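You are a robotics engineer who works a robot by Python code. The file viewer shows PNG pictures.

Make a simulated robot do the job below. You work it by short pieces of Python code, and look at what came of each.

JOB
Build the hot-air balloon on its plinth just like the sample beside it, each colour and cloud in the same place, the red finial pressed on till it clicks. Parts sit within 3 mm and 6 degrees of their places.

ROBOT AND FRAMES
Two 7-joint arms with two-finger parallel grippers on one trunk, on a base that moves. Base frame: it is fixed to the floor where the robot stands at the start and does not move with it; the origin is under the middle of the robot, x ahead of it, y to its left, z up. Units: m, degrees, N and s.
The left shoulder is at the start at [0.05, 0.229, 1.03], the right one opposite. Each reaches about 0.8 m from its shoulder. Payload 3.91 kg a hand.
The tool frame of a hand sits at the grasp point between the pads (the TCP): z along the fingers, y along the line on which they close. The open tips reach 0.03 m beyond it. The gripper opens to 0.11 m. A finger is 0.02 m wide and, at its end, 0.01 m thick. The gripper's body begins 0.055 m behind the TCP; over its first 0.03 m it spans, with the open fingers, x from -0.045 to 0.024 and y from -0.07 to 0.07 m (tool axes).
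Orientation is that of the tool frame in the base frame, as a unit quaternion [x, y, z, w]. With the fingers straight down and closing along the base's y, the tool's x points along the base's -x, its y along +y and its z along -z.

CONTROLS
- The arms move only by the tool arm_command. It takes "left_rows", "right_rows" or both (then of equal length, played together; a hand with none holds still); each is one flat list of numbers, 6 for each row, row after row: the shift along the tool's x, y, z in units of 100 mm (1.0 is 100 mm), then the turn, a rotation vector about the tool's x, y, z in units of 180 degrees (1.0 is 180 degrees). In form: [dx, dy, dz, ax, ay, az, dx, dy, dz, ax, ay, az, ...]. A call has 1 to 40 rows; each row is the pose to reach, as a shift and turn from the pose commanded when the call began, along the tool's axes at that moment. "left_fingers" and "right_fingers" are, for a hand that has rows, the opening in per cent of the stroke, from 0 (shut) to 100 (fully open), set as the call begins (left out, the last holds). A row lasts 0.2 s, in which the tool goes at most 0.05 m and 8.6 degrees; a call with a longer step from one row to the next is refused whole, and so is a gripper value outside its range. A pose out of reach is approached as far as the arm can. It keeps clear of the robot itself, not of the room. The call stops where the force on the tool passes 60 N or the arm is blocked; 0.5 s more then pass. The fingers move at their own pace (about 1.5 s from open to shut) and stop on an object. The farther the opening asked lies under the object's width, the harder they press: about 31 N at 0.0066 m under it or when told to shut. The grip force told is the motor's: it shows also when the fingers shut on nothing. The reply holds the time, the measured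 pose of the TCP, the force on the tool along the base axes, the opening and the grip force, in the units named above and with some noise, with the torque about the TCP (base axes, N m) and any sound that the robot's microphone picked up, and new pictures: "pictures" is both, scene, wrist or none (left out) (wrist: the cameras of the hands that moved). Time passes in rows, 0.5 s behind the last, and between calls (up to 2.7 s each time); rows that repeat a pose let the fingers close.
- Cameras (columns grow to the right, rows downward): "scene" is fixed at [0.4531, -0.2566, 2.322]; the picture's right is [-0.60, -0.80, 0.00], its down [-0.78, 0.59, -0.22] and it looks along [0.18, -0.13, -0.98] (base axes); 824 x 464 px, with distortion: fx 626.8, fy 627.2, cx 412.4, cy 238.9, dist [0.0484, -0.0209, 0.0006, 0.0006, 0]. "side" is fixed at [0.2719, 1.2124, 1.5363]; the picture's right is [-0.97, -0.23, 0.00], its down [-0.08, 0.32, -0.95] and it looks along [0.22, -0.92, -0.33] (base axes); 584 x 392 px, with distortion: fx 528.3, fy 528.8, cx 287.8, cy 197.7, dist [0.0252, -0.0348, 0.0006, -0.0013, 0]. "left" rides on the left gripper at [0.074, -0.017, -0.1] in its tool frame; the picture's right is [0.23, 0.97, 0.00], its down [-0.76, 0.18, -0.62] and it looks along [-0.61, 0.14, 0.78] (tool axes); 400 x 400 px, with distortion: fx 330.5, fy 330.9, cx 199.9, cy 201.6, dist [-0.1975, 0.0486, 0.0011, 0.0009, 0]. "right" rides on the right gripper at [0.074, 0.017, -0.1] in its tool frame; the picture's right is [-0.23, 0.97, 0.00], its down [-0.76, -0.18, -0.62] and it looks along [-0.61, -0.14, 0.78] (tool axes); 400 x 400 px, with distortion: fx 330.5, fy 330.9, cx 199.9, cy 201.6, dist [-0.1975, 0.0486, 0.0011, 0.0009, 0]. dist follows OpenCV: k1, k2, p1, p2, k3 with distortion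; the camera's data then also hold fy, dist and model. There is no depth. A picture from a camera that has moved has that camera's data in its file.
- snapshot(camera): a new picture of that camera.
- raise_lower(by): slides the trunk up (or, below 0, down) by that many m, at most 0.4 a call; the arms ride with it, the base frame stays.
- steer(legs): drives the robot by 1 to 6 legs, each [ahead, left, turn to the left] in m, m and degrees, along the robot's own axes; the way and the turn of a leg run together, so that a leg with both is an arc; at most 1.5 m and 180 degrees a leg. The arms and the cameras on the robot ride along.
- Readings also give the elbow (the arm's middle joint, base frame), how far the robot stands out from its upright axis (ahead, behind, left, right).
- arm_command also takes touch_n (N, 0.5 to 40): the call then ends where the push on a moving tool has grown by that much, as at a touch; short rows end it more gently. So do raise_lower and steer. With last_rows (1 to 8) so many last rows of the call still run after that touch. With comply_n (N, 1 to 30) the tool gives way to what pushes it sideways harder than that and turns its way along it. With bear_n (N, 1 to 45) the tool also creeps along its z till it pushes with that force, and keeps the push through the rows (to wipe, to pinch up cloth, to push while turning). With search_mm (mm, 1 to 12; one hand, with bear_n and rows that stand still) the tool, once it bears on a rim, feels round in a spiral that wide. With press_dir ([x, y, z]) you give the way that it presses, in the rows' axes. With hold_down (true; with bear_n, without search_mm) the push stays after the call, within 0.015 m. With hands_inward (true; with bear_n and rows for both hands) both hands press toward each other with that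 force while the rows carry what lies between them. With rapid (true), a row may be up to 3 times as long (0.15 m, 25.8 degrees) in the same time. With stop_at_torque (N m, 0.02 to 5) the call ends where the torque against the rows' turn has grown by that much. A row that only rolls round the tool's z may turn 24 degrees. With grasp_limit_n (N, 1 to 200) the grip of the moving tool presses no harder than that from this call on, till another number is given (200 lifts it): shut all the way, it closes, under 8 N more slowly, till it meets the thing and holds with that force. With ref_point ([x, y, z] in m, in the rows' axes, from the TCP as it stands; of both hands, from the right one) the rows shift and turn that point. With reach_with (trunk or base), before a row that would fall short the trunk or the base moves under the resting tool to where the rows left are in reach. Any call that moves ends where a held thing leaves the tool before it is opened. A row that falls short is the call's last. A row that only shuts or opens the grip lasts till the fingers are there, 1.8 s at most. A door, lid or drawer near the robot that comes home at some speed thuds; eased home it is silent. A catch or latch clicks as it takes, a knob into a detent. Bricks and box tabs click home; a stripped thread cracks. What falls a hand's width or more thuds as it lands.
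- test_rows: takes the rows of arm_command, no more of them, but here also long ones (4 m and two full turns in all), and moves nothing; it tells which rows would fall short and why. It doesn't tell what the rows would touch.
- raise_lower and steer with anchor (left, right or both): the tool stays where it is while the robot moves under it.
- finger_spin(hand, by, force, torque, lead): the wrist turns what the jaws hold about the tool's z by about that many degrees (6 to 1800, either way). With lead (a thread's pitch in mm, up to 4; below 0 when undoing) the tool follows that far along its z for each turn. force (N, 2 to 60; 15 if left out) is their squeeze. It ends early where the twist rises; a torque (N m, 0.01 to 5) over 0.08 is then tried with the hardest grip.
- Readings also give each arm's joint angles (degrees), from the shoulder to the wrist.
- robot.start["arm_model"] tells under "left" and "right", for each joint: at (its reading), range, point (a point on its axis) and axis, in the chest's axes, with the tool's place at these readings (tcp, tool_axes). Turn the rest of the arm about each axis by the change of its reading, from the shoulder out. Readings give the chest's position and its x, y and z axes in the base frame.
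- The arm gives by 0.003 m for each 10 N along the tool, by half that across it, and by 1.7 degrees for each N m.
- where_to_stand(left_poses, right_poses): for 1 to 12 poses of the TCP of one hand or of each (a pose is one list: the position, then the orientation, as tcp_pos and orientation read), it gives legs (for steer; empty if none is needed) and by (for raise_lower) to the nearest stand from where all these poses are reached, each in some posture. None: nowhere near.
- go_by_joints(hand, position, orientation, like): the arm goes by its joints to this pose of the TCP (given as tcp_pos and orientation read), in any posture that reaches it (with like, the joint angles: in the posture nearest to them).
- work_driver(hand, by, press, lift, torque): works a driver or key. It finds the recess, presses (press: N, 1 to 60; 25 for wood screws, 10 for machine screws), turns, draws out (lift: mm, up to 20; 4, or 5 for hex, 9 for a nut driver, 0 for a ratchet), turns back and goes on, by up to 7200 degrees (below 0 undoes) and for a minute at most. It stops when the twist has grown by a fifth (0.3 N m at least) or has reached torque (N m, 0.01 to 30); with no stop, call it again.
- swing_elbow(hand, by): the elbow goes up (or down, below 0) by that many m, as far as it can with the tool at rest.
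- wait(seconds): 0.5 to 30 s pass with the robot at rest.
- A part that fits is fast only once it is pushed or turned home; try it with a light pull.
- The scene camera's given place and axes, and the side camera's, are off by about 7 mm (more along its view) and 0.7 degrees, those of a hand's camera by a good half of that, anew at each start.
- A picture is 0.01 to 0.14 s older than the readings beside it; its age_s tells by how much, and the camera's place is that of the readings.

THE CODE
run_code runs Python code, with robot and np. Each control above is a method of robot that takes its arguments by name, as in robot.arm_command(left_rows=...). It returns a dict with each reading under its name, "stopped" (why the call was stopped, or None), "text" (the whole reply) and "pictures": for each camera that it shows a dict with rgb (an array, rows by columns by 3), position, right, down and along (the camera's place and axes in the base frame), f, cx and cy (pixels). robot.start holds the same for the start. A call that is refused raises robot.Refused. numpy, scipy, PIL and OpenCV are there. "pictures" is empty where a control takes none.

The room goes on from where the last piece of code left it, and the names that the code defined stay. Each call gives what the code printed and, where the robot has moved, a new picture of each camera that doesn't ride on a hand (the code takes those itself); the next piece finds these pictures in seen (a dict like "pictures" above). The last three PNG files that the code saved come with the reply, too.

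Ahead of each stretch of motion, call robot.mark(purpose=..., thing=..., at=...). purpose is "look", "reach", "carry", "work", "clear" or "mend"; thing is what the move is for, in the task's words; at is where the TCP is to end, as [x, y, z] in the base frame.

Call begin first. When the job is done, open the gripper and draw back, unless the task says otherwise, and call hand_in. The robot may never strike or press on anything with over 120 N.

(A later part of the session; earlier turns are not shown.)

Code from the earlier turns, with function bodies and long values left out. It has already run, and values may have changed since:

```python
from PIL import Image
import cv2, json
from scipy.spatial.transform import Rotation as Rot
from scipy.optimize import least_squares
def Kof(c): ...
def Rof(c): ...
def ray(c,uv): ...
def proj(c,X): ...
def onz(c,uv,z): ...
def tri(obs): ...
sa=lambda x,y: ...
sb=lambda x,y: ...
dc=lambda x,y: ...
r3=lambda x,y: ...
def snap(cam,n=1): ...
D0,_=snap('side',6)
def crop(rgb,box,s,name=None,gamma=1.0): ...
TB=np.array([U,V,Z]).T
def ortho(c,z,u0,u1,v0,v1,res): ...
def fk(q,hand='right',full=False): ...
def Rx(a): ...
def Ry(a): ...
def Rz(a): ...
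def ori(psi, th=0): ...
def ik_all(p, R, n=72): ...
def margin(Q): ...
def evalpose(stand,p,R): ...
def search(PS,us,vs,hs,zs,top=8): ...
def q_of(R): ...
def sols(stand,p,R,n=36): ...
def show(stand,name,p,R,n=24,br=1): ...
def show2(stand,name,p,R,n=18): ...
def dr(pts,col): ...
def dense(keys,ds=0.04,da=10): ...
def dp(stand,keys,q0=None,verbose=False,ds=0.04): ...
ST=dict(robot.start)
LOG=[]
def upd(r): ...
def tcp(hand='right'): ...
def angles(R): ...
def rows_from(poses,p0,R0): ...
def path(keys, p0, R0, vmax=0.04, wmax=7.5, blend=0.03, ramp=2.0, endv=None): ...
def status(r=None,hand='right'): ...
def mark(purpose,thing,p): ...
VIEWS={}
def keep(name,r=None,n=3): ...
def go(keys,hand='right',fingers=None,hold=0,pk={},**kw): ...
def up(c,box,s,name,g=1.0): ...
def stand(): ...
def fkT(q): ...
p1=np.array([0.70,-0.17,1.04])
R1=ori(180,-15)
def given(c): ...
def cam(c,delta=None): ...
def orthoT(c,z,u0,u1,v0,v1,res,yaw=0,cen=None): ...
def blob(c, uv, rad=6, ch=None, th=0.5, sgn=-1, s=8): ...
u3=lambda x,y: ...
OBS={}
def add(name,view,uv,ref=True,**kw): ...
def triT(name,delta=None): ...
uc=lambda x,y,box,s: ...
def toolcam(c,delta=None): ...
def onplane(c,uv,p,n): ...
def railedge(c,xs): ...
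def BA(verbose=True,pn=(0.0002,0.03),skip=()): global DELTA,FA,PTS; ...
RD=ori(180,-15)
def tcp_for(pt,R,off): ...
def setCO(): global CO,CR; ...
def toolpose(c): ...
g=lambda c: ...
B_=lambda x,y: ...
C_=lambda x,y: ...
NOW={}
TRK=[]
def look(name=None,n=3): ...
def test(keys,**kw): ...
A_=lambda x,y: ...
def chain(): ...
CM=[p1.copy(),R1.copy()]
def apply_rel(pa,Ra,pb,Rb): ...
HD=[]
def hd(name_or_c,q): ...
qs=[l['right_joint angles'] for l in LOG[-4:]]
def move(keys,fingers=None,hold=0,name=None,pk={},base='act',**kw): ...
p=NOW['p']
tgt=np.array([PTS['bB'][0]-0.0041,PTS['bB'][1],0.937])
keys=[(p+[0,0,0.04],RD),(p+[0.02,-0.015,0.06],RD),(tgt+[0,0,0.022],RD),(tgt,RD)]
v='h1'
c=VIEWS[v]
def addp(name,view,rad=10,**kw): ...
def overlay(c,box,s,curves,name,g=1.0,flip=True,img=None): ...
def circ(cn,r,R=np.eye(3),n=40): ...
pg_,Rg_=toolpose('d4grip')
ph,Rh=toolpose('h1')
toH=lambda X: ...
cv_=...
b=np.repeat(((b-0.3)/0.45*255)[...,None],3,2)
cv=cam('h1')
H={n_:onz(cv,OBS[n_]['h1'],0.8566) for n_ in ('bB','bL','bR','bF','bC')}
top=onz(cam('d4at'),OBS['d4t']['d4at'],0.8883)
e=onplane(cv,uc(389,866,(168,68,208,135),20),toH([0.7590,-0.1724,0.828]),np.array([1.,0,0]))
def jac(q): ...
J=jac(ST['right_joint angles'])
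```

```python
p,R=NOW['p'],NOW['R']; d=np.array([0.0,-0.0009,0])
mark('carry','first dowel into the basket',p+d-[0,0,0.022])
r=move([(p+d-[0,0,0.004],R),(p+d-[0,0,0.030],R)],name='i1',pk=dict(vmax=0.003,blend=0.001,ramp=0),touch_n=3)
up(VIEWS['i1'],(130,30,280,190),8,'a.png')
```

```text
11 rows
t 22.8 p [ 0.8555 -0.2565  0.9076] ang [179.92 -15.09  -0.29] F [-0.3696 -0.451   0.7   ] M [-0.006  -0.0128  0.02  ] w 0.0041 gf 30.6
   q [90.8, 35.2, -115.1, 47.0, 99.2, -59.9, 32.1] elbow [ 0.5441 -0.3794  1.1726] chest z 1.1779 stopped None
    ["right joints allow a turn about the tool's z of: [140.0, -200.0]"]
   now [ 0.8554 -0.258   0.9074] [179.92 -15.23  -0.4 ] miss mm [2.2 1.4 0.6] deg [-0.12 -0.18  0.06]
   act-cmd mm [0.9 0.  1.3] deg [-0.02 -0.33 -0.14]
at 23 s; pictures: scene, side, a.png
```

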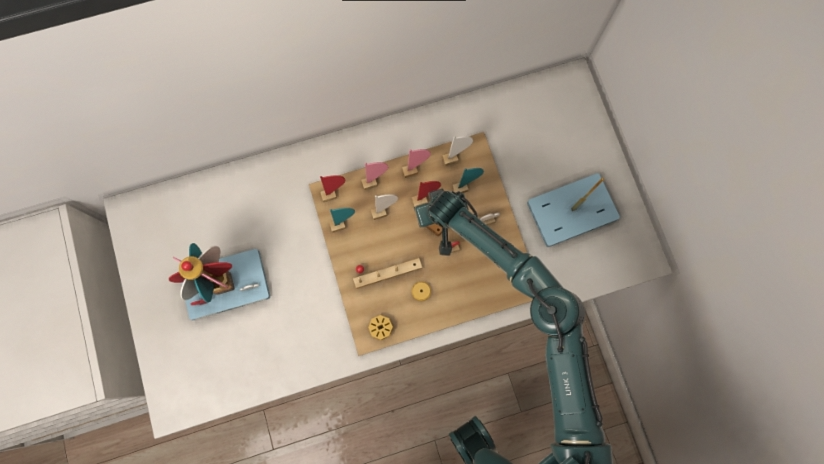

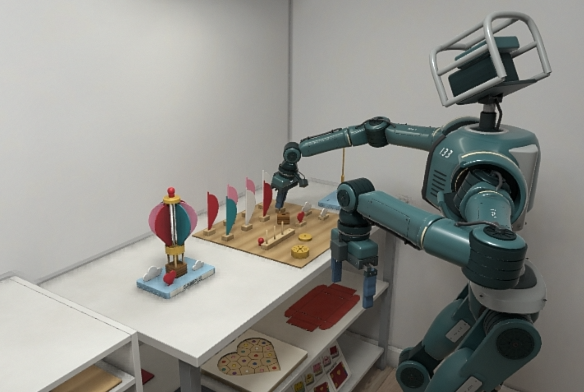

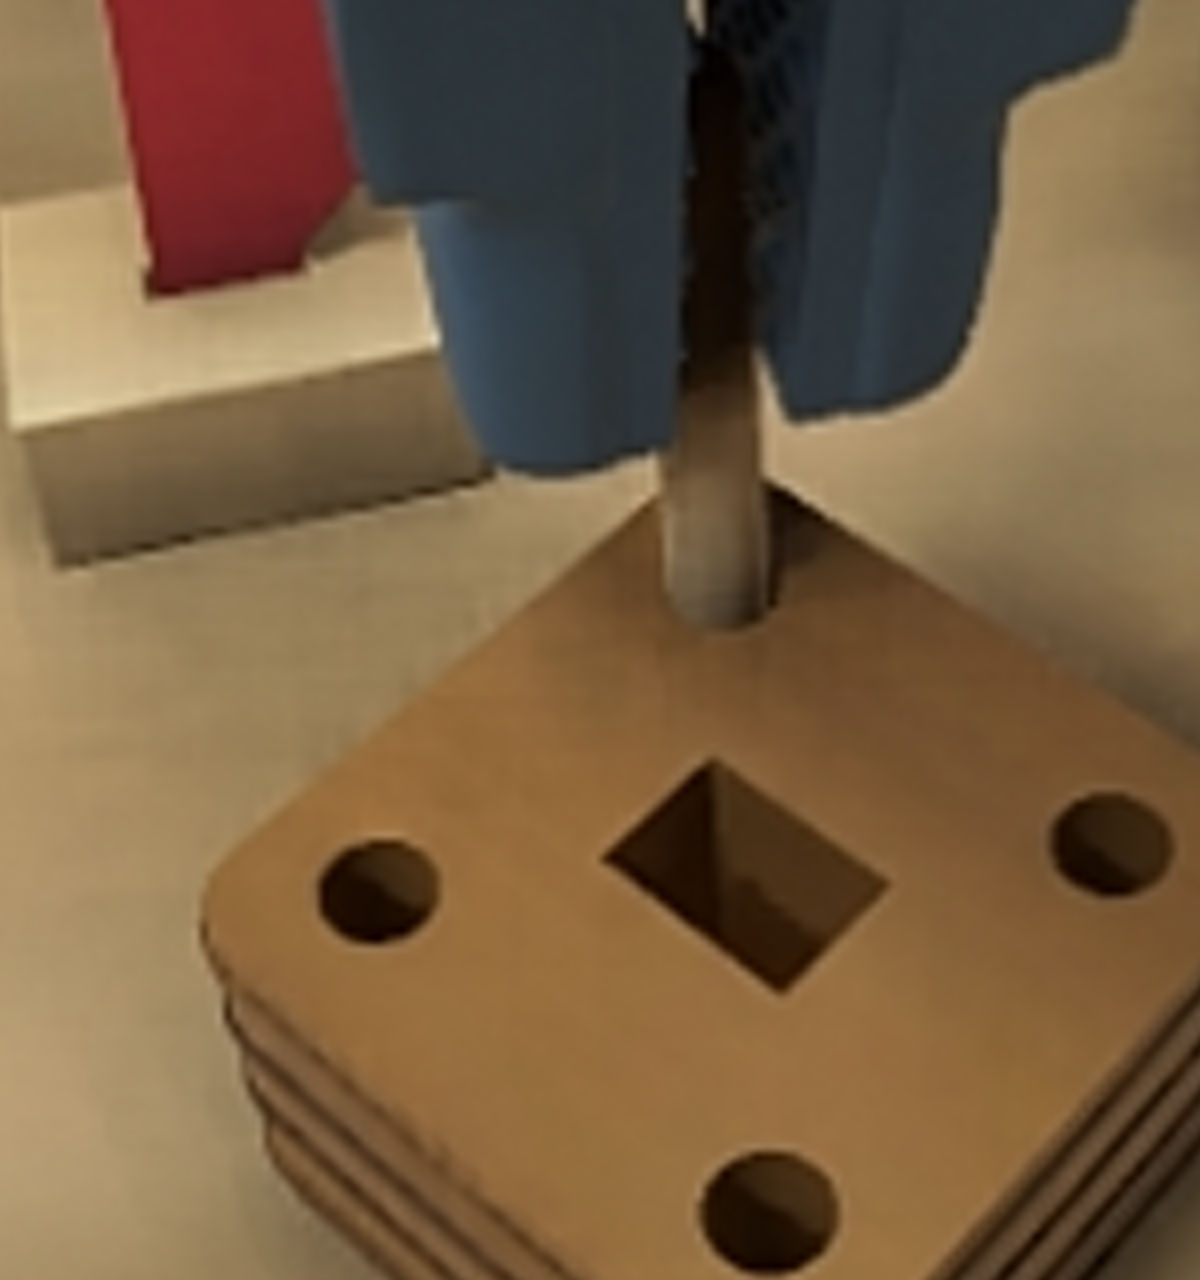

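```python
v='i1'; cv=cam(v); A_=lambda x,y:uc(x,y,(130,30,280,190),8)
for n_,a in (('bL',(379,891)),('bR',(1112,845)),('bF',(769,1213)),('bC',(747,875))):
    print(n_,onz(cv,blob(cv,A_(*a),rad=22 if n_=='bC' else 13,th=0.6),0.8566)-H[n_])
# holder corners, h1 against i1
B_=lambda x,y:uc(x,y,(130,60,280,220),8)
for a,b,z in (((86,909),(13,434),0.842),((122,1022),(58,570),0.827),((205,782),(148,298),0.842)):
    print(onz(cam('h1'),B_(*a),z),onz(cv,A_(*b),z)-onz(cam('h1'),B_(*a),z))
sd=lambda x,y:np.array([130+x/10-.5,180+y/10-.5])
def height_on(c,uv,xy):
    d=ray(c,uv);o=np.array(c['position']); t=((np.array(xy)-o[:2])@d[:2])/(d[:2]@d[:2]); return (o+t*d)[2]
sx=np.array([0.899,-0.0358]); tow=(np.array(D0['position'][:2])-sx); tow/=np.linalg.norm(tow)
for nm,a,off in (('basket bottom',(465,980),0.030),('basket top',(465,895),0.030),('ring bottom',(452,750),0.028),('ring top',(450,683),0.028),('cap bottom',(420,238),0.023),('cap top',(420,208),0.023),('finial top',(413,72),0)):
    print(nm,height_on(D0,sd(*a),sx+tow*off))
p,R=NOW['p'],NOW['R']
r=move([(p-[0.001,0.0005,0.012],R)],name='i1b',pk=dict(vmax=0.002,ramp=0),touch_n=3)
up(VIEWS['i1b'],(130,30,280,190),8,'a.png')
```

```text
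bL [0.0014 0.0006 0.    ]
bR [0.0026 0.0003 0.    ]
bF [ 0.0018 -0.0001  0.    ]
bC [0.002  0.0005 0.    ]
[ 0.8972 -0.2156  0.842 ] [0.0009 0.0002 0.    ]
[ 0.8968 -0.2157  0.827 ] [ 0.001  -0.0001  0.    ]
[ 0.9079 -0.2264  0.842 ] [0.0015 0.0001 0.    ]
basket bottom 0.8414959124949558
basket top 0.8676709374524822
ring bottom 0.9111469027131421
ring top 0.9312862625713823
cap bottom 1.0593973236228038
cap top 1.0678732705422451
finial top 1.0988355010037092
7 rows
t 23.9 p [ 0.8555 -0.2571  0.9062] ang [179.92 -15.09  -0.29] F [-0.3696 -0.451   0.2   ] M [-0.0094 -0.0034 -0.01  ] w 0.0041 gf 31.2
   q [90.7, 35.2, -115.0, 47.0, 99.1, -59.8, 32.1] elbow [ 0.5441 -0.3794  1.1726] chest z 1.1779 stopped stopped in row 3 (right hand): the force on the tool changed by as much as was asked; the commanded pose now lies on the row's line, as far along as the tool got
    ["right joints allow a turn about the tool's z of: [140.0, -200.0]", "stopped in row 3 (right hand): the force on the tool changed by as much as was asked; the commanded pose now lies on the row's line, as far along as the tool got"]
   now [ 0.8554 -0.2578  0.9069] [179.93 -15.23  -0.38] miss mm [ 1.   0.6 11.5] deg [ 0.02 -0.01  0.01]
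   act-cmd mm [0. 0. 0.] deg [0. 0. 0.]
at 24 s; pictures: scene, side, a.png
```

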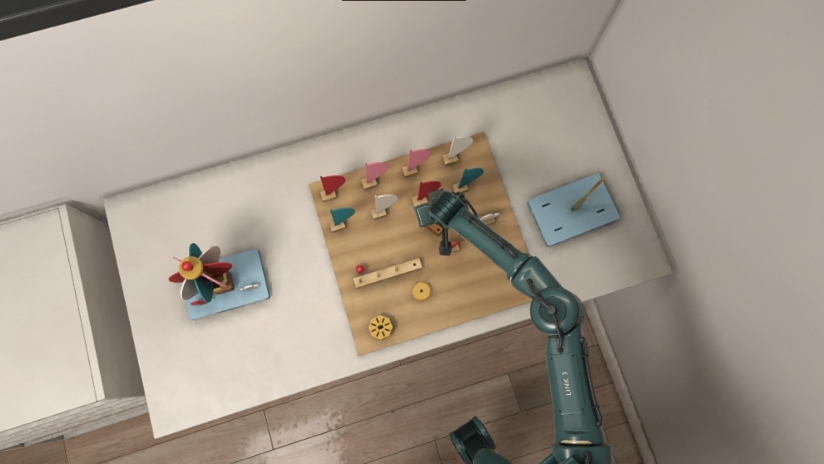

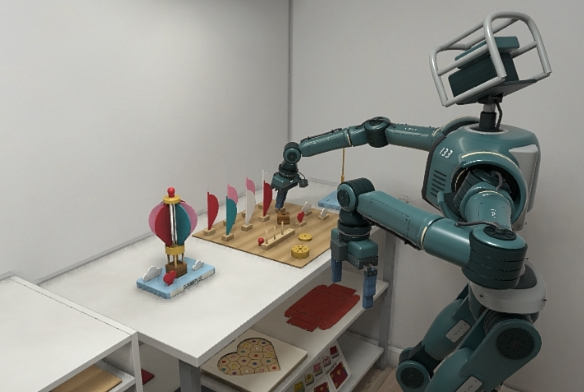

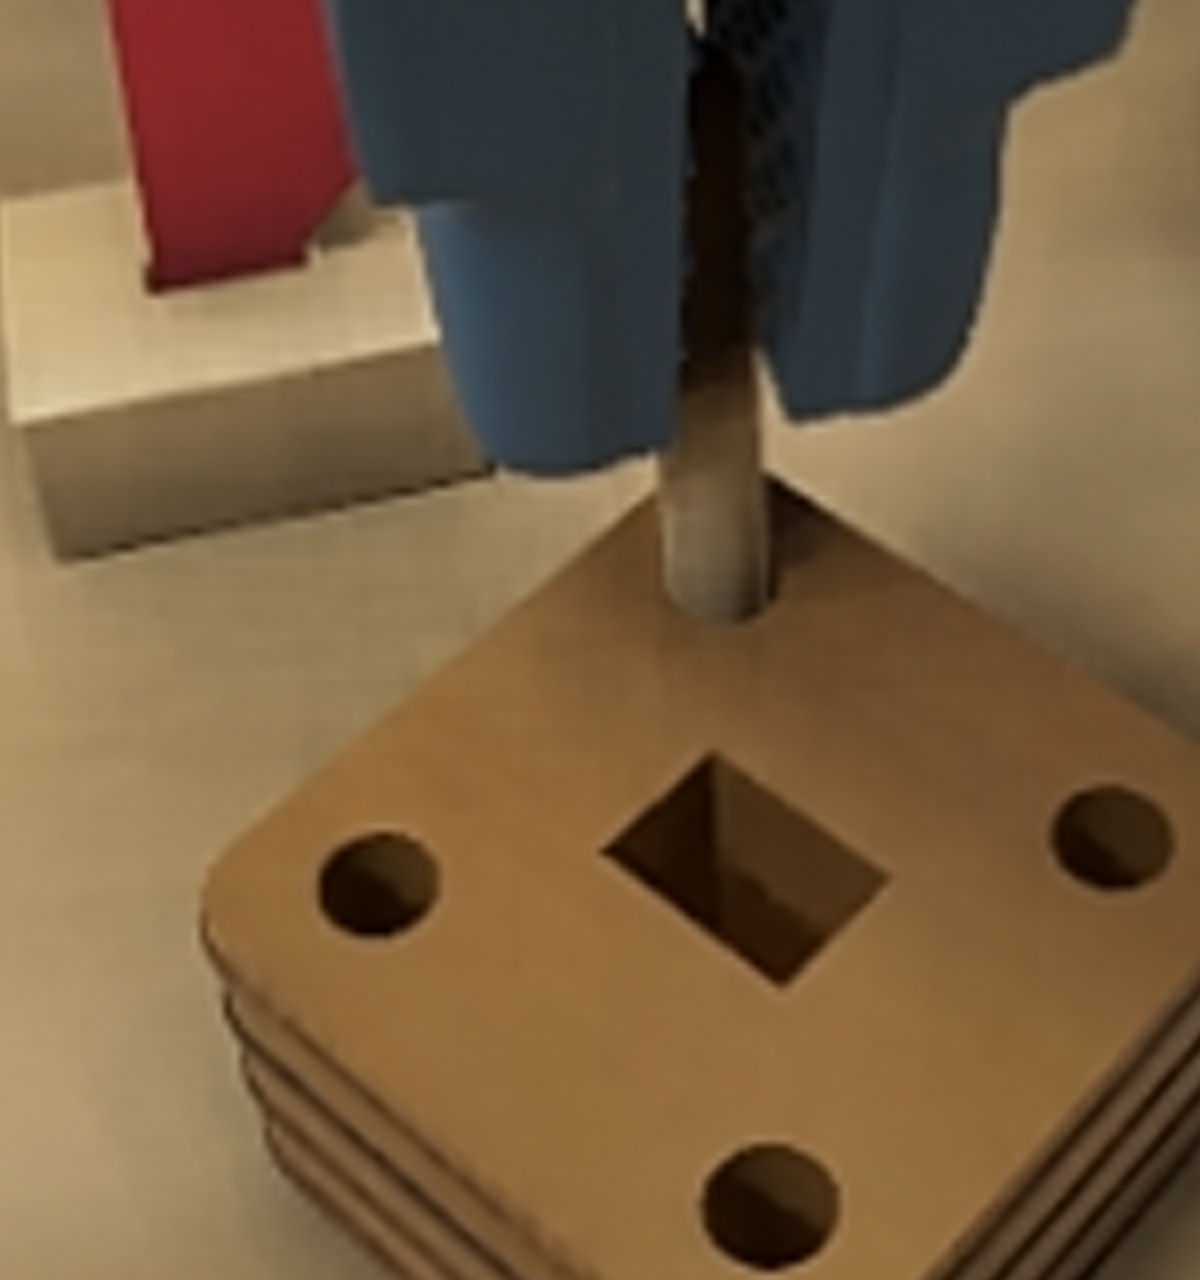

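```python
def move(keys,fingers=None,hold=0,pre=0,name=None,pk={},quiet=False,**kw):
    p0,R0=NOW['p'],NOW['R']
    ps=[(p0,R0)]*pre+(path(keys,p0,R0,**pk) if keys else []); ps+=[ps[-1]]*hold
    a={'right_rows':rows_from(ps,p0,R0)}
    if fingers is not None: a['right_fingers']=fingers
    r=upd(robot.arm_command(**a,**kw))
    c=look(name); e=NOW['p']-ps[-1][0]; er=Rot.from_matrix(NOW['R']@ps[-1][1].T).as_rotvec(degrees=True)
    print(len(ps),'rows t',ST['clock'],'now',NOW['p'],np.round(angles(NOW['R']),2),'miss mm',np.round(e*1000,1),'deg',np.round(er,2))
    print('   F',np.round(TB.T@np.array(ST['right_ft_force']),1),'M',np.round(TB.T@np.array(ST['right_moment']),2),'w',ST['right_grip_width'],'gf',ST['right_finger_force'],'q',ST['right_joint angles'],'elb',np.round(TB.T@np.array(ST['right_elbow']),2),'ch',ST['chest position'][2])
    extra=[l for l in r['text'].split('\n') if not any(l.startswith(k) for k in ('left_','right_','clock','trunk travel','robot x','stands out','chest','right joints allow'))]
    if extra: print('   ',extra)
    if r['stopped']: CM[0],CM[1]=NOW['p'].copy(),NOW['R'].copy()
    else: apply_rel(p0,R0,*ps[-1])
    HD.append(dict(q=np.array(ST['right_joint angles']),p=NOW['p'],R=NOW['R'],cp=CM[0].copy(),cR=CM[1].copy(),st=stand(),path=ps,stopped=r['stopped'],p0=p0,R0=R0,name=name))
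    return r
DW={3:np.array([0.7588,-0.1274,0.8795]),2:np.array([0.7585,-0.0828,0.8795]),1:np.array([0.7585,-0.0380,0.8795])}
def next_dowel(i,label):
    p,R=NOW['p'],NOW['R']; pg=tcp_for(DW[i],RD,[0,0,0.021])
    mark('clear','dowel in the basket',p); move([],fingers=11,pre=1)
    p=NOW['p']
    mark('reach',label,pg)
    move([(p+[0,0,0.045],RD),(pg+[0,0,0.052],RD),(pg,RD)],fingers=14,name='d%dat'%i,pk=dict(vmax=0.024,blend=0.014,ramp=2.5))
    up(VIEWS['d%dat'%i],(130,60,280,220),8,'a.png')
next_dowel(3,'second dowel')
up(VIEWS['d3at'],(0,0,400,400),3,'b.png')
```

```text
1 rows t 24.4 now [ 0.8553 -0.2573  0.9063] [179.86 -15.19  -0.23] miss mm [-0.1  0.5 -0.6] deg [ 0.15  0.04 -0.06]
   F [-0.2  0.7  0.1] M [ 0.01 -0.01  0.02] w 0.0125 gf 0.0 q [90.7, 35.2, -115.0, 47.0, 99.1, -59.8, 32.1] elb [ 0.54 -0.38  1.17] ch 1.1779
13 rows t 27.4 now [ 0.7519 -0.1286  0.8979] [179.96 -14.64  -0.11] miss mm [-1.5 -1.2 -1.9] deg [-0.11  0.36 -0.04]
   F [0.6 0.8 1.1] M [ 0.02 -0.    0.01] w 0.0155 gf 0.1 q [96.0, 31.0, -119.1, 74.9, 87.9, -60.0, 66.3] elb [ 0.55 -0.35  1.2 ] ch 1.1786
at 27 s; pictures: scene, side, a.png, b.png
```

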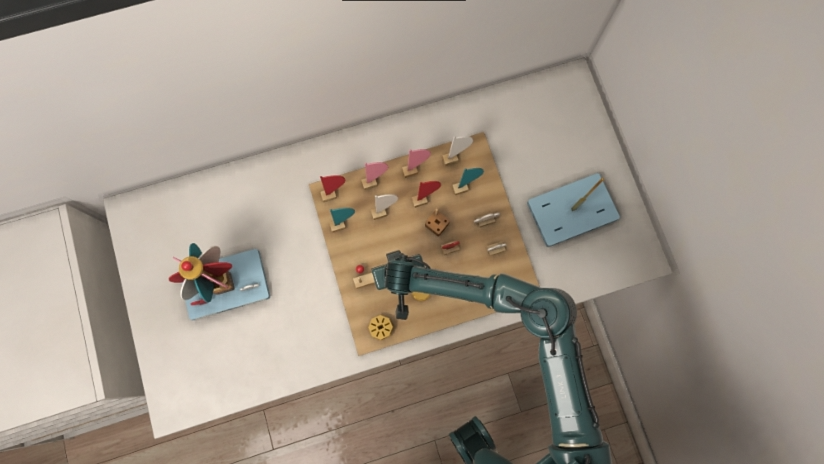

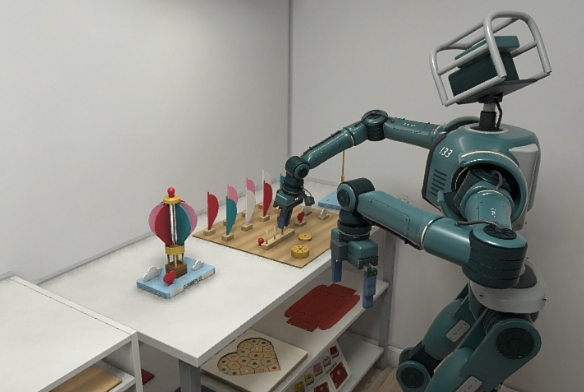

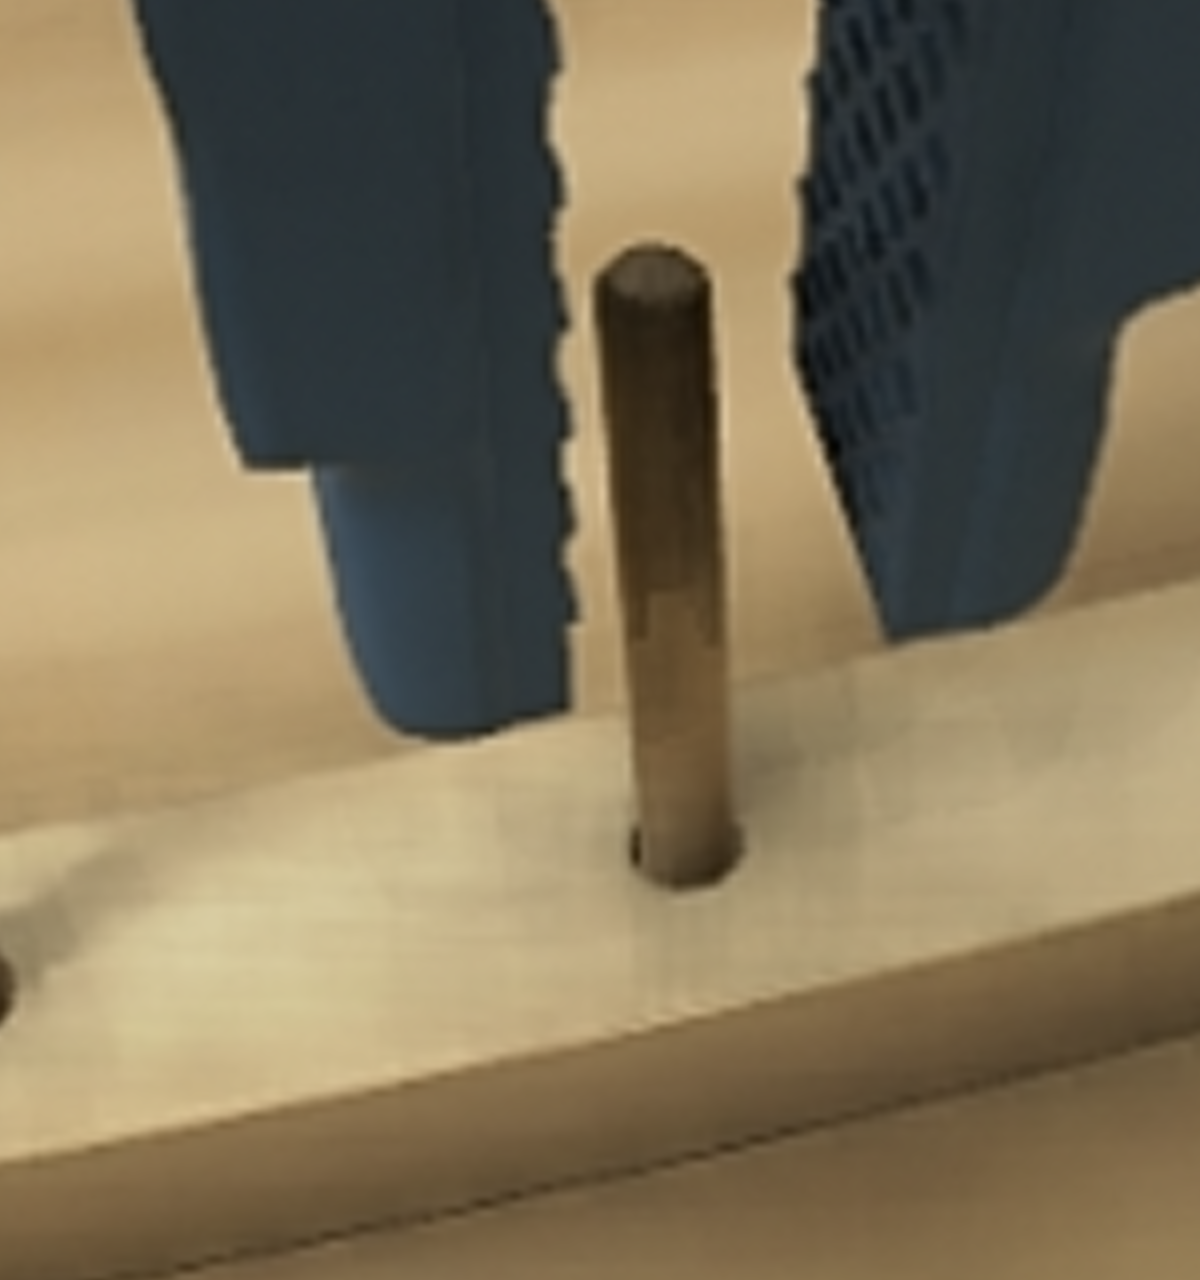

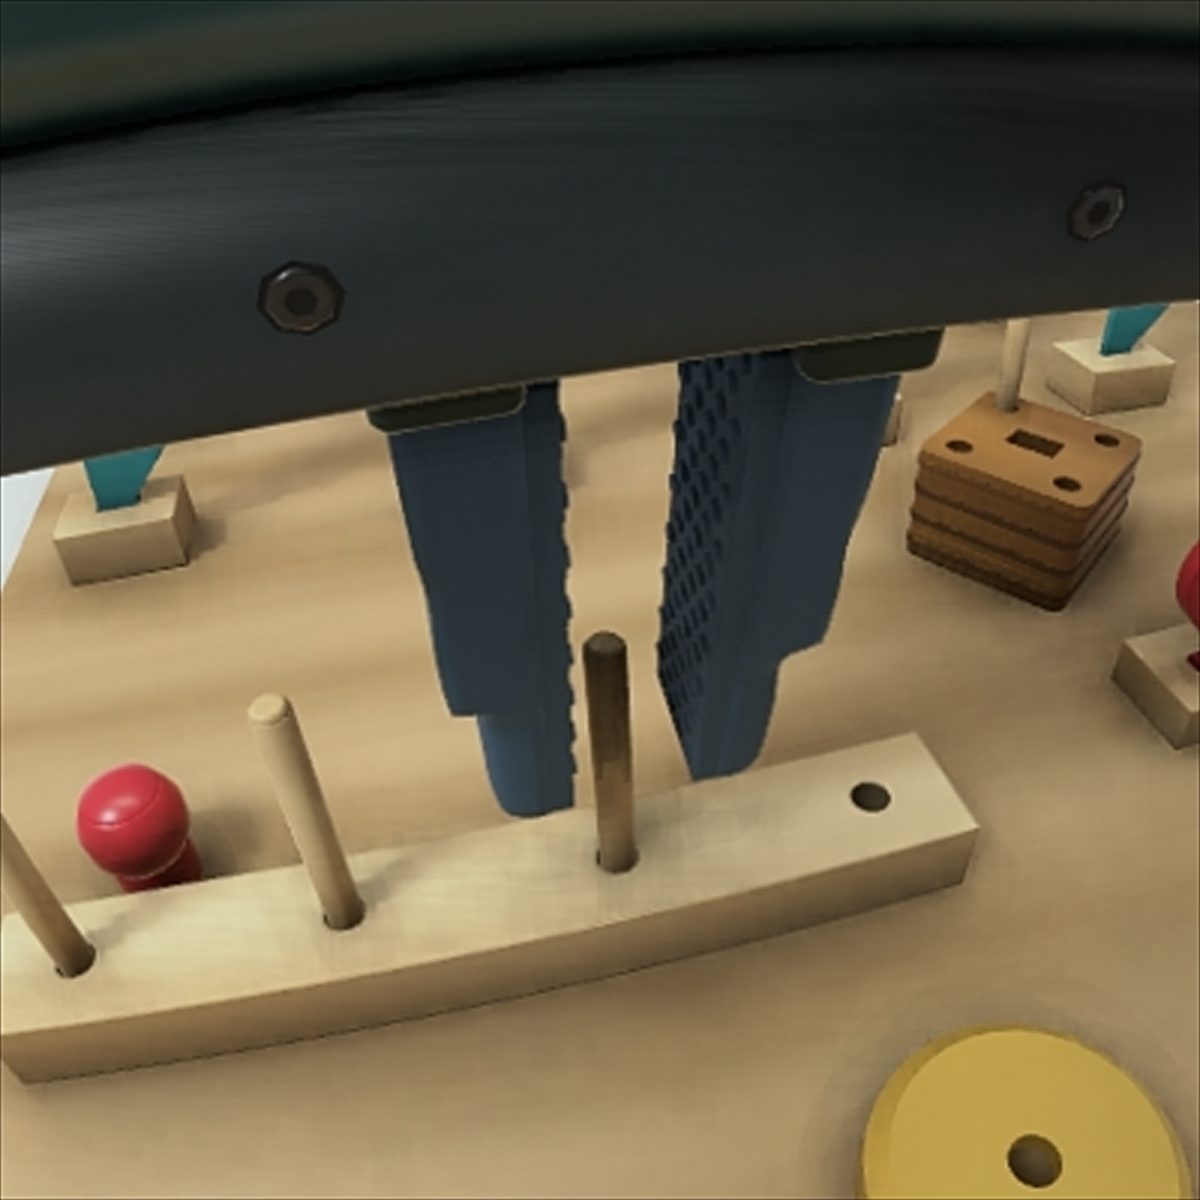

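```python
B_=lambda x,y:uc(x,y,(130,60,280,220),8)
def dowel_in_hand(v,top,hole):
    cv=cam(v); p,R=toolpose(v)
    t=onz(cv,B_(*top),0.8883); h=onz(cv,B_(*hole),0.8435)
    print('top',t,'hole',h,'in tool',R.T@(t-p),R.T@(h-p))
    ax=np.array([(t[0]+h[0]+0.0008)/2,(t[1]+h[1])/2,0.828]); e=R.T@(ax-p); y=e[1]; e[1]=0
    return e,y
E_,y=dowel_in_hand('d3at',(653,275),(688,845)); print(E_,y)
for n_,a in (('bL',(958,446)),('bR',(1107,440)),('bF',(1067,484))):
    H[n_]=onz(cam('d3at'),blob(VIEWS['d3at'],u3(*a),rad=8,th=0.6),0.8566); print(n_,H[n_])
def grip_carry(y,hole,label,name,zc=0.004):
    p,R=NOW['p'],NOW['R']; pg=p+R@[0,y,0]
    mark('reach',label,pg); move([(pg,R)],fingers=0,hold=1,name=name+'g')
    p=NOW['p']; tgt=np.array([hole[0],hole[1],0.8566+zc])-RD@E_
    mark('carry',label+' to the basket',tgt-[0,0,0.022+zc])
    move([(p+[0,0,0.045],RD),(p+[0.015,-0.01,0.075],RD),(tgt+[-0.01,0.005,0.046],RD),(tgt+[0,0,0.03],RD),(tgt,RD)],name=name,pk=dict(vmax=0.024,blend=0.012,ramp=2.5))
    up(VIEWS[name],(110,10,290,170),7,'a.png')
print(np.array([H['bR'][0],H['bR'][1],0.8606])-RD@E_)
```

```text
top [ 0.758  -0.1274  0.8883] hole [ 0.7579 -0.1272  0.8435] in tool [-0.0035  0.0012  0.0108] [0.0079 0.0015 0.0542]
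[0.0114 0.     0.0693] 0.0014080445388404968
bL [ 0.8416 -0.2335  0.8566]
bR [ 0.8339 -0.2717  0.8566]
bF [ 0.8186 -0.2488  0.8566]
[ 0.827  -0.2717  0.9305]
at 27 s; pictures: none, as the robot has not moved
```

```python
grip_carry(y,(0.8348,-0.2738),'second dowel','h2')
def hover_measure(v,holeguess,z=0.8566):
    cv=cam(v); p,R=toolpose(v); e=p+R@E_
    overlay(cv,(160,45,220,135),14,[(circ(e,0.0028),(0,0,255),True),(circ(e+[0,0,0.02],0.0028),(0,0,255),True),(circ([*holeguess,z],0.0033),(0,255,0),True)],'b.png')
    print('dowel end',e)
hover_measure('h2',(0.8348,-0.2738))
```

```text
2 rows t 28.0 now [ 0.7512 -0.1272  0.8996] [180.43 -14.69  -0.18] miss mm [-0.7 -0.1  1.7] deg [-0.07 -0.05  0.47]
   F [-0.   0.4 -0.7] M [-0.    0.01  0.04] w 0.0042 gf 30.5 q [95.9, 31.0, -119.0, 74.8, 87.9, -60.0, 65.7] elb [ 0.55 -0.35  1.2 ] ch 1.1786
14 rows t 31.1 now [ 0.8273 -0.2745  0.9303] [179.77 -15.01  -0.  ] miss mm [-0.5 -0.7 -0.2] deg [-0.   -0.01 -0.23]
   F [ 0.3 -0.4 -0.3] M [ 0.02 -0.02  0.  ] w 0.0041 gf 31.6 q [97.2, 43.7, -117.4, 62.0, 96.1, -60.8, 38.3] elb [ 0.53 -0.42  1.2 ] ch 1.1758
dowel end [ 0.8343 -0.2745  0.8604]
at 31 s; pictures: scene, side, a.png, b.png
```

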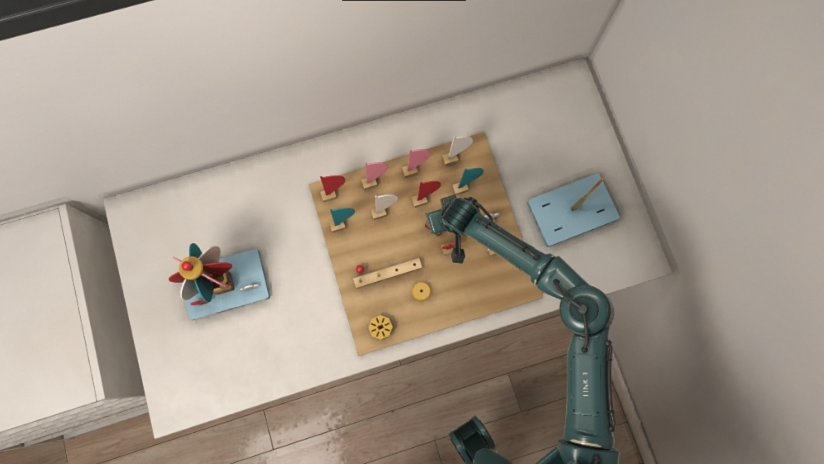

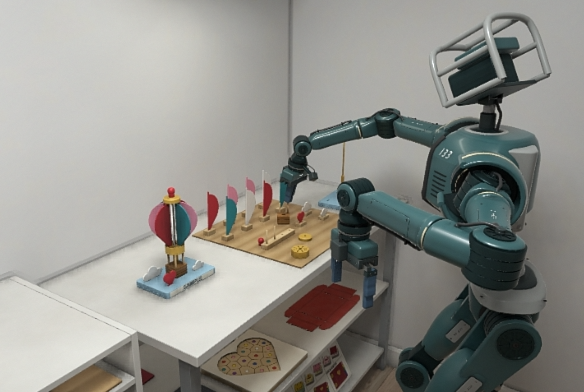

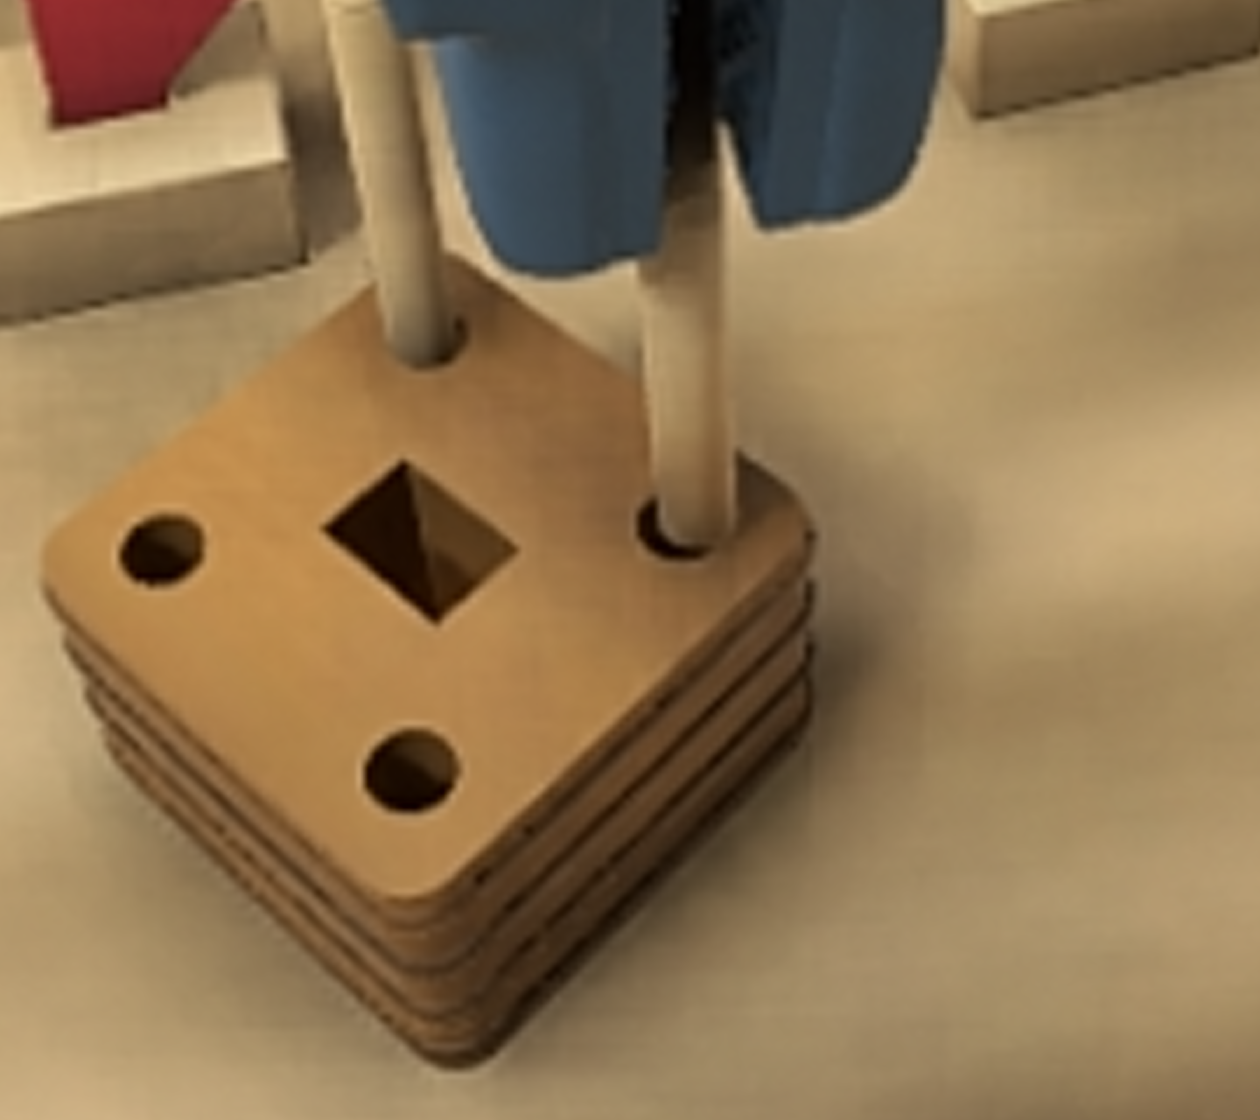

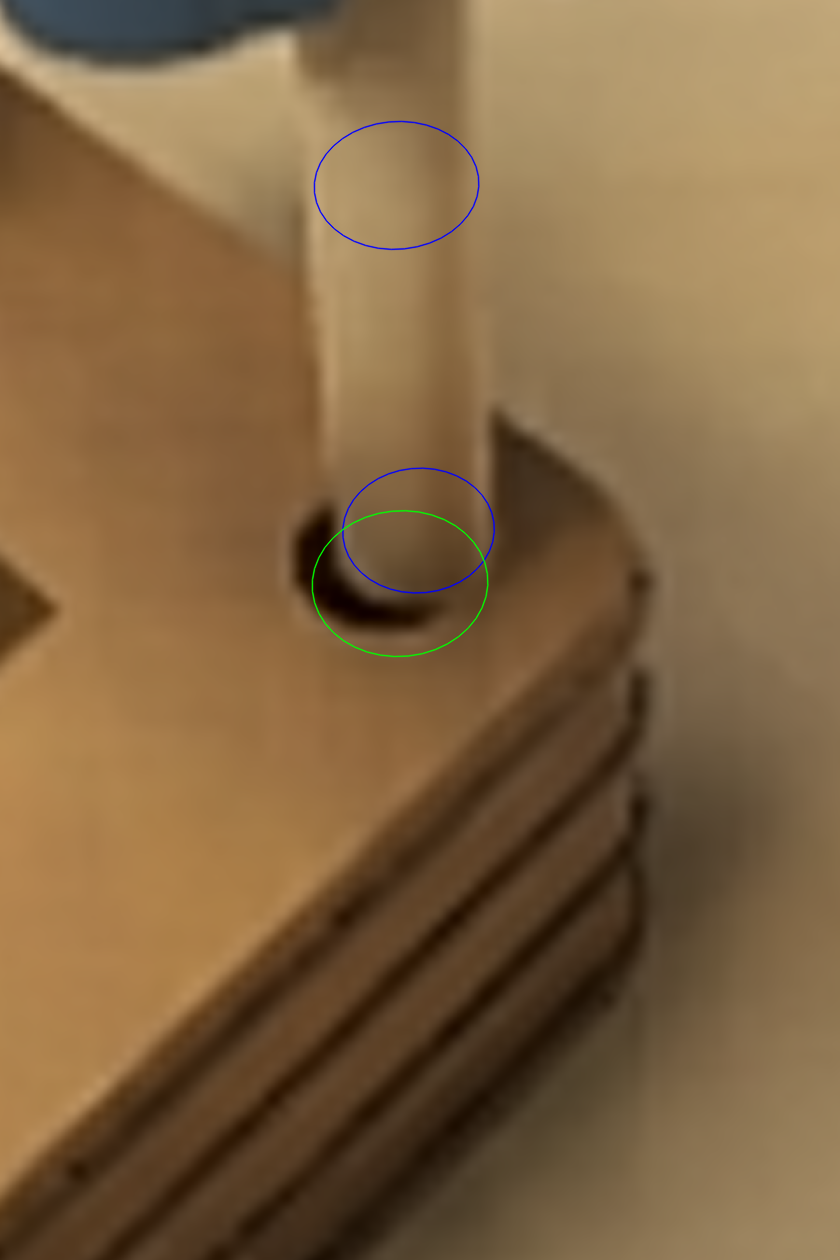

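```python
from scipy.ndimage import map_coordinates, gaussian_filter
def seg(a,b,n,trim=0.12):
    a,b=np.array(a,float),np.array(b,float); s=np.linspace(trim,1-trim,n)[:,None]
    t=(b-a)/np.linalg.norm(b-a); return a+(b-a)*s,np.tile(t,(n,1))
def arc(cn,r,n=16,a0=0,a1=360):
    a=np.radians(np.linspace(a0,a1,n,endpoint=(a1-a0)<360)); return np.array(cn)+np.c_[r*np.cos(a),r*np.sin(a),0*a],np.c_[-np.sin(a),np.cos(a),0*a]
def rect(cn,a,b,yaw=0,n=(5,5),trim=0.15):
    C=np.array([[a,b,0],[-a,b,0],[-a,-b,0],[a,-b,0]])/2@Rz(yaw).T+cn
    return [seg(C[i],C[(i+1)%4],n[i%2],trim) for i in range(4)]
def edgefit(cv,model,x0,sig,search=(4,2,1.5),chan=None,gmin=6,mask=None,show=None,esig=0.3):
    # model(x)-> list of (points,tangents,polarity); polarity +1: darker on the left of the tangent seen from above, 0: either
    img=np.asarray(cv['rgb'],np.float32); g=img.mean(2) if chan is None else img@np.array(chan,np.float32)
    x0=np.array(x0,float); x=x0.copy(); sig=np.array(sig,float); free=sig>0
    def pts(x):
        m=model(x); return np.vstack([a[0] for a in m]),np.vstack([a[1] for a in m]),np.concatenate([np.full(len(a[0]),a[2]) for a in m])
    for k in search:
        X,T,pol=pts(x); p=proj(cv,X); t=proj(cv,X+T*1e-4)-p; t/=np.linalg.norm(t,axis=1,keepdims=True); nr=np.c_[-t[:,1],t[:,0]]
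        s=np.arange(-k-1,k+1.01,0.1); prof=0
        for dt in (-0.5,0,0.5):
            Q=p[:,None]+nr[:,None]*s[None,:,None]+dt*t[:,None]; prof=prof+map_coordinates(g,[Q[...,1],Q[...,0]],order=3,mode='nearest')/3
        d=prof[:,10:]-prof[:,:-10]; sm=(s[10:]+s[:-10])/2
        d=np.where(pol[:,None]==0,np.abs(d),d*pol[:,None]); d[:,np.abs(sm)>k]=-1
        i=d.argmax(1); gm=d.max(1); off=sm[i]; ok=(gm>gmin)&(np.abs(off)<k-0.05)&(p>2).all(1)&(p<397).all(1)
        if mask is not None: ok&=mask(p,X)
        tgt=p+nr*off[:,None]
        def res(y):
            xx=x.copy(); xx[free]=y
            return np.r_[((proj(cv,pts(xx)[0])-tgt)*nr).sum(1)[ok]/esig,((xx-x0)[free])/sig[free]]
        sol=least_squares(res,x[free],x_scale=sig[free],loss='cauchy',f_scale=1.5,diff_step=None); x[free]=sol.x
    e=sol.fun[:ok.sum()]*esig; sd=np.zeros(len(x)); sd[free]=np.sqrt(np.diag(np.linalg.pinv(sol.jac.T@sol.jac)))
    print('fit',np.round(x,5),'sd',np.round(sd,5),'n',ok.sum(),'/',len(ok),'mad',np.round(np.median(np.abs(e)),2))
    if show:
        name,s_=show[:2]; p=proj(cv,pts(x)[0]); lo=np.maximum(np.floor(p.min(0))-8,0).astype(int); hi=np.minimum(np.ceil(p.max(0))+8,400).astype(int)
        if s_ is None: s_=min(14,int(1100/(hi-lo).max()))
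        o=crop(img,(*lo,*hi),s_).copy()
        for a,b,k_ in zip(p,tgt,ok):
            cv2.circle(o,tuple(np.round(((a+.5-lo)*s_-.5)).astype(int)),2,(0,255,0) if k_ else (255,0,255),-1)
        Image.fromarray(o[::-1,::-1]).save(name)
    return x
def place(items,x,R=None):
    R=Rz(x[3]) if R is None else R
    return [(a@R.T+x[:3],t@R.T,pol) for a,t,pol in items]
def basket_items(h=0.01405,r=0.0033,ca=0.0095,cb=0.0135,side=None,holes=(0,1,2,3)):
    it=[]
    for i,(a,b) in enumerate(((1,1),(1,-1),(-1,-1),(-1,1))):
        if i in holes: it.append((*arc([a*h,b*h,0],r),1))
    it+=[(*s_,1) for s_ in rect(np.zeros(3),ca,cb)]
    return it
# basket axes: x is the short way of the mast hole, y the long way
xb=edgefit(cam('h1'),lambda x:place(basket_items(*x[4:8]),x),[0.8385,-0.2554,0.8566,-58,0.01405,0.0033,0.0095,0.0135],[.003,.003,0,3,.001,.001,.002,.002],show=('a.png',None))
BK=xb[4:8]
for v in ('i1','i1b'): edgefit(cam(v),lambda x:place(basket_items(*BK,holes=(0,2,3) ),x),[0.8405,-0.255,0.8566,-56],[.003,.003,.002,3])
xb2=edgefit(cam('h2'),lambda x:place(basket_items(*BK),x),[0.8395,-0.2545,0.8566,-56],[.003,.003,.002,3],show=('b.png',None))
for it in place(basket_items(*BK),xb2)[:4]: print(it[0].mean(0))
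```

```text
fit [  0.8386  -0.2554   0.8566 -58.0637   0.014    0.0033   0.0089   0.0129] sd [0.     0.     0.     0.0845 0.     0.     0.0001 0.0001] n 84 / 84 mad 0.02
fit [  0.8405  -0.2549   0.8568 -56.2586] sd [0.0001 0.     0.0002 0.1033] n 62 / 68 mad 0.09
fit [  0.8405  -0.2548   0.8569 -56.2903] sd [0.0001 0.     0.0002 0.1048] n 60 / 68 mad 0.07
fit [  0.8399  -0.254    0.8567 -56.4243] sd [0.0002 0.     0.0003 0.1083] n 77 / 84 mad 0.09
[ 0.8593 -0.258   0.8567]
[ 0.836  -0.2734  0.8567]
[ 0.8205 -0.2501  0.8567]
[ 0.8438 -0.2347  0.8567]
at 31 s; pictures: a.png, b.png
```

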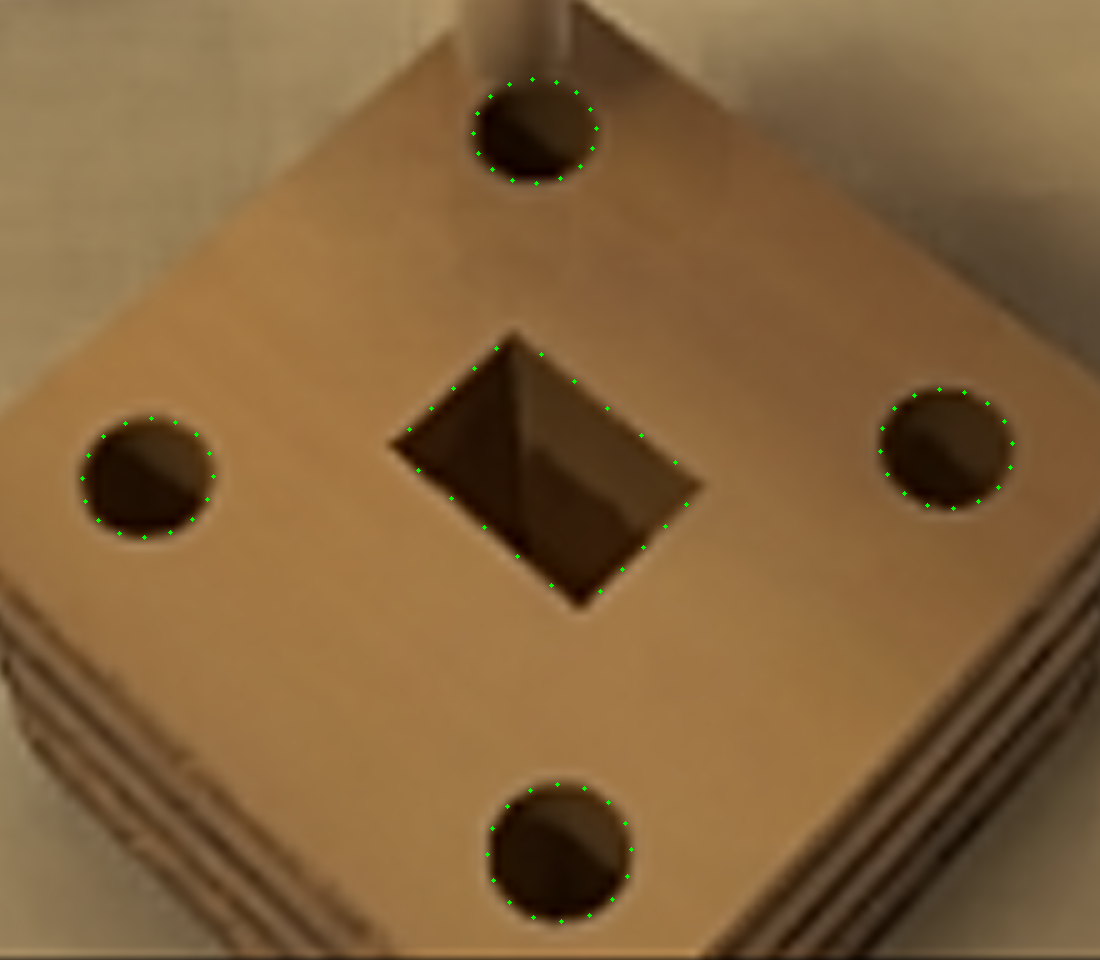

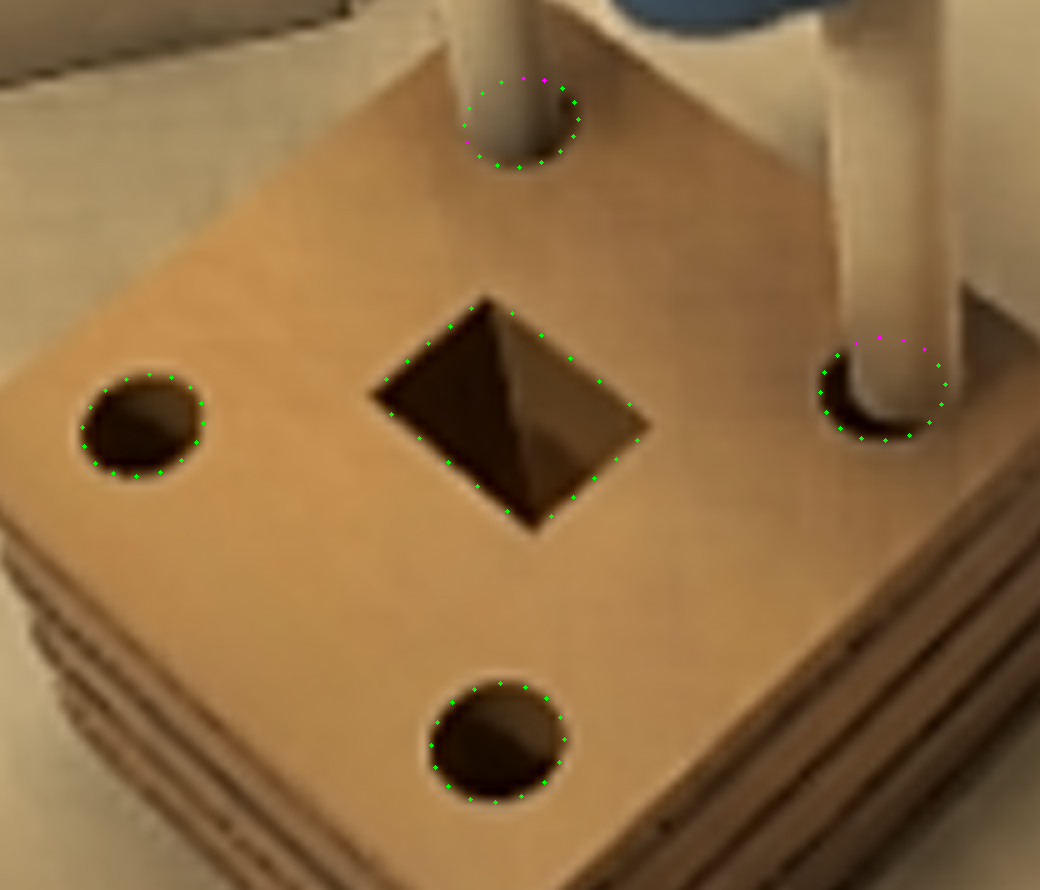

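```python
E_=E_+RD.T@np.array([-0.0003,0.0002,0])
p,R=NOW['p'],NOW['R']; d=np.array([0.0018,0.0008,0])
mark('carry','second dowel into the basket',p+d-[0,0,0.025])
r=move([(p+d-[0,0,0.002],R)],name='h2b',pk=dict(vmax=0.0015,ramp=0))
def bk_fit(v,x0,holes=(0,1,2,3)):
    x=edgefit(cam(v),lambda x:place(basket_items(*BK,holes=holes),x),x0,[.003,.003,.002,3])
    hs=[np.array(x[:3])+Rz(x[3])@[a*BK[0],b*BK[0],0] for a,b in ((1,1),(1,-1),(-1,-1),(-1,1))]
    return x,hs
xb3,hs=bk_fit('h2b',xb2,(2,3)); e=NOW['p']+NOW['R']@E_; print('hole-end',hs[1]-e)
hover_measure('h2b',hs[1][:2],hs[1][2])
```

```text
2 rows t 31.8 now [ 0.8288 -0.2734  0.9278] [179.92 -14.99  -0.  ] miss mm [-0.4  0.3 -0.4] deg [-0.    0.02  0.15]
   F [-0.2  0.   0.2] M [-0.01 -0.   -0.02] w 0.0041 gf 31.2 q [96.7, 43.1, -117.2, 61.2, 96.2, -60.7, 38.0] elb [ 0.53 -0.42  1.19] ch 1.1758
fit [  0.84    -0.2543   0.8565 -55.998 ] sd [0.0002 0.     0.0003 0.1537] n 52 / 52 mad 0.01
hole-end [ 0.0009 -0.0005 -0.0015]
dowel end [ 0.8354 -0.2732  0.858 ]
at 32 s; pictures: scene, side, b.png
```

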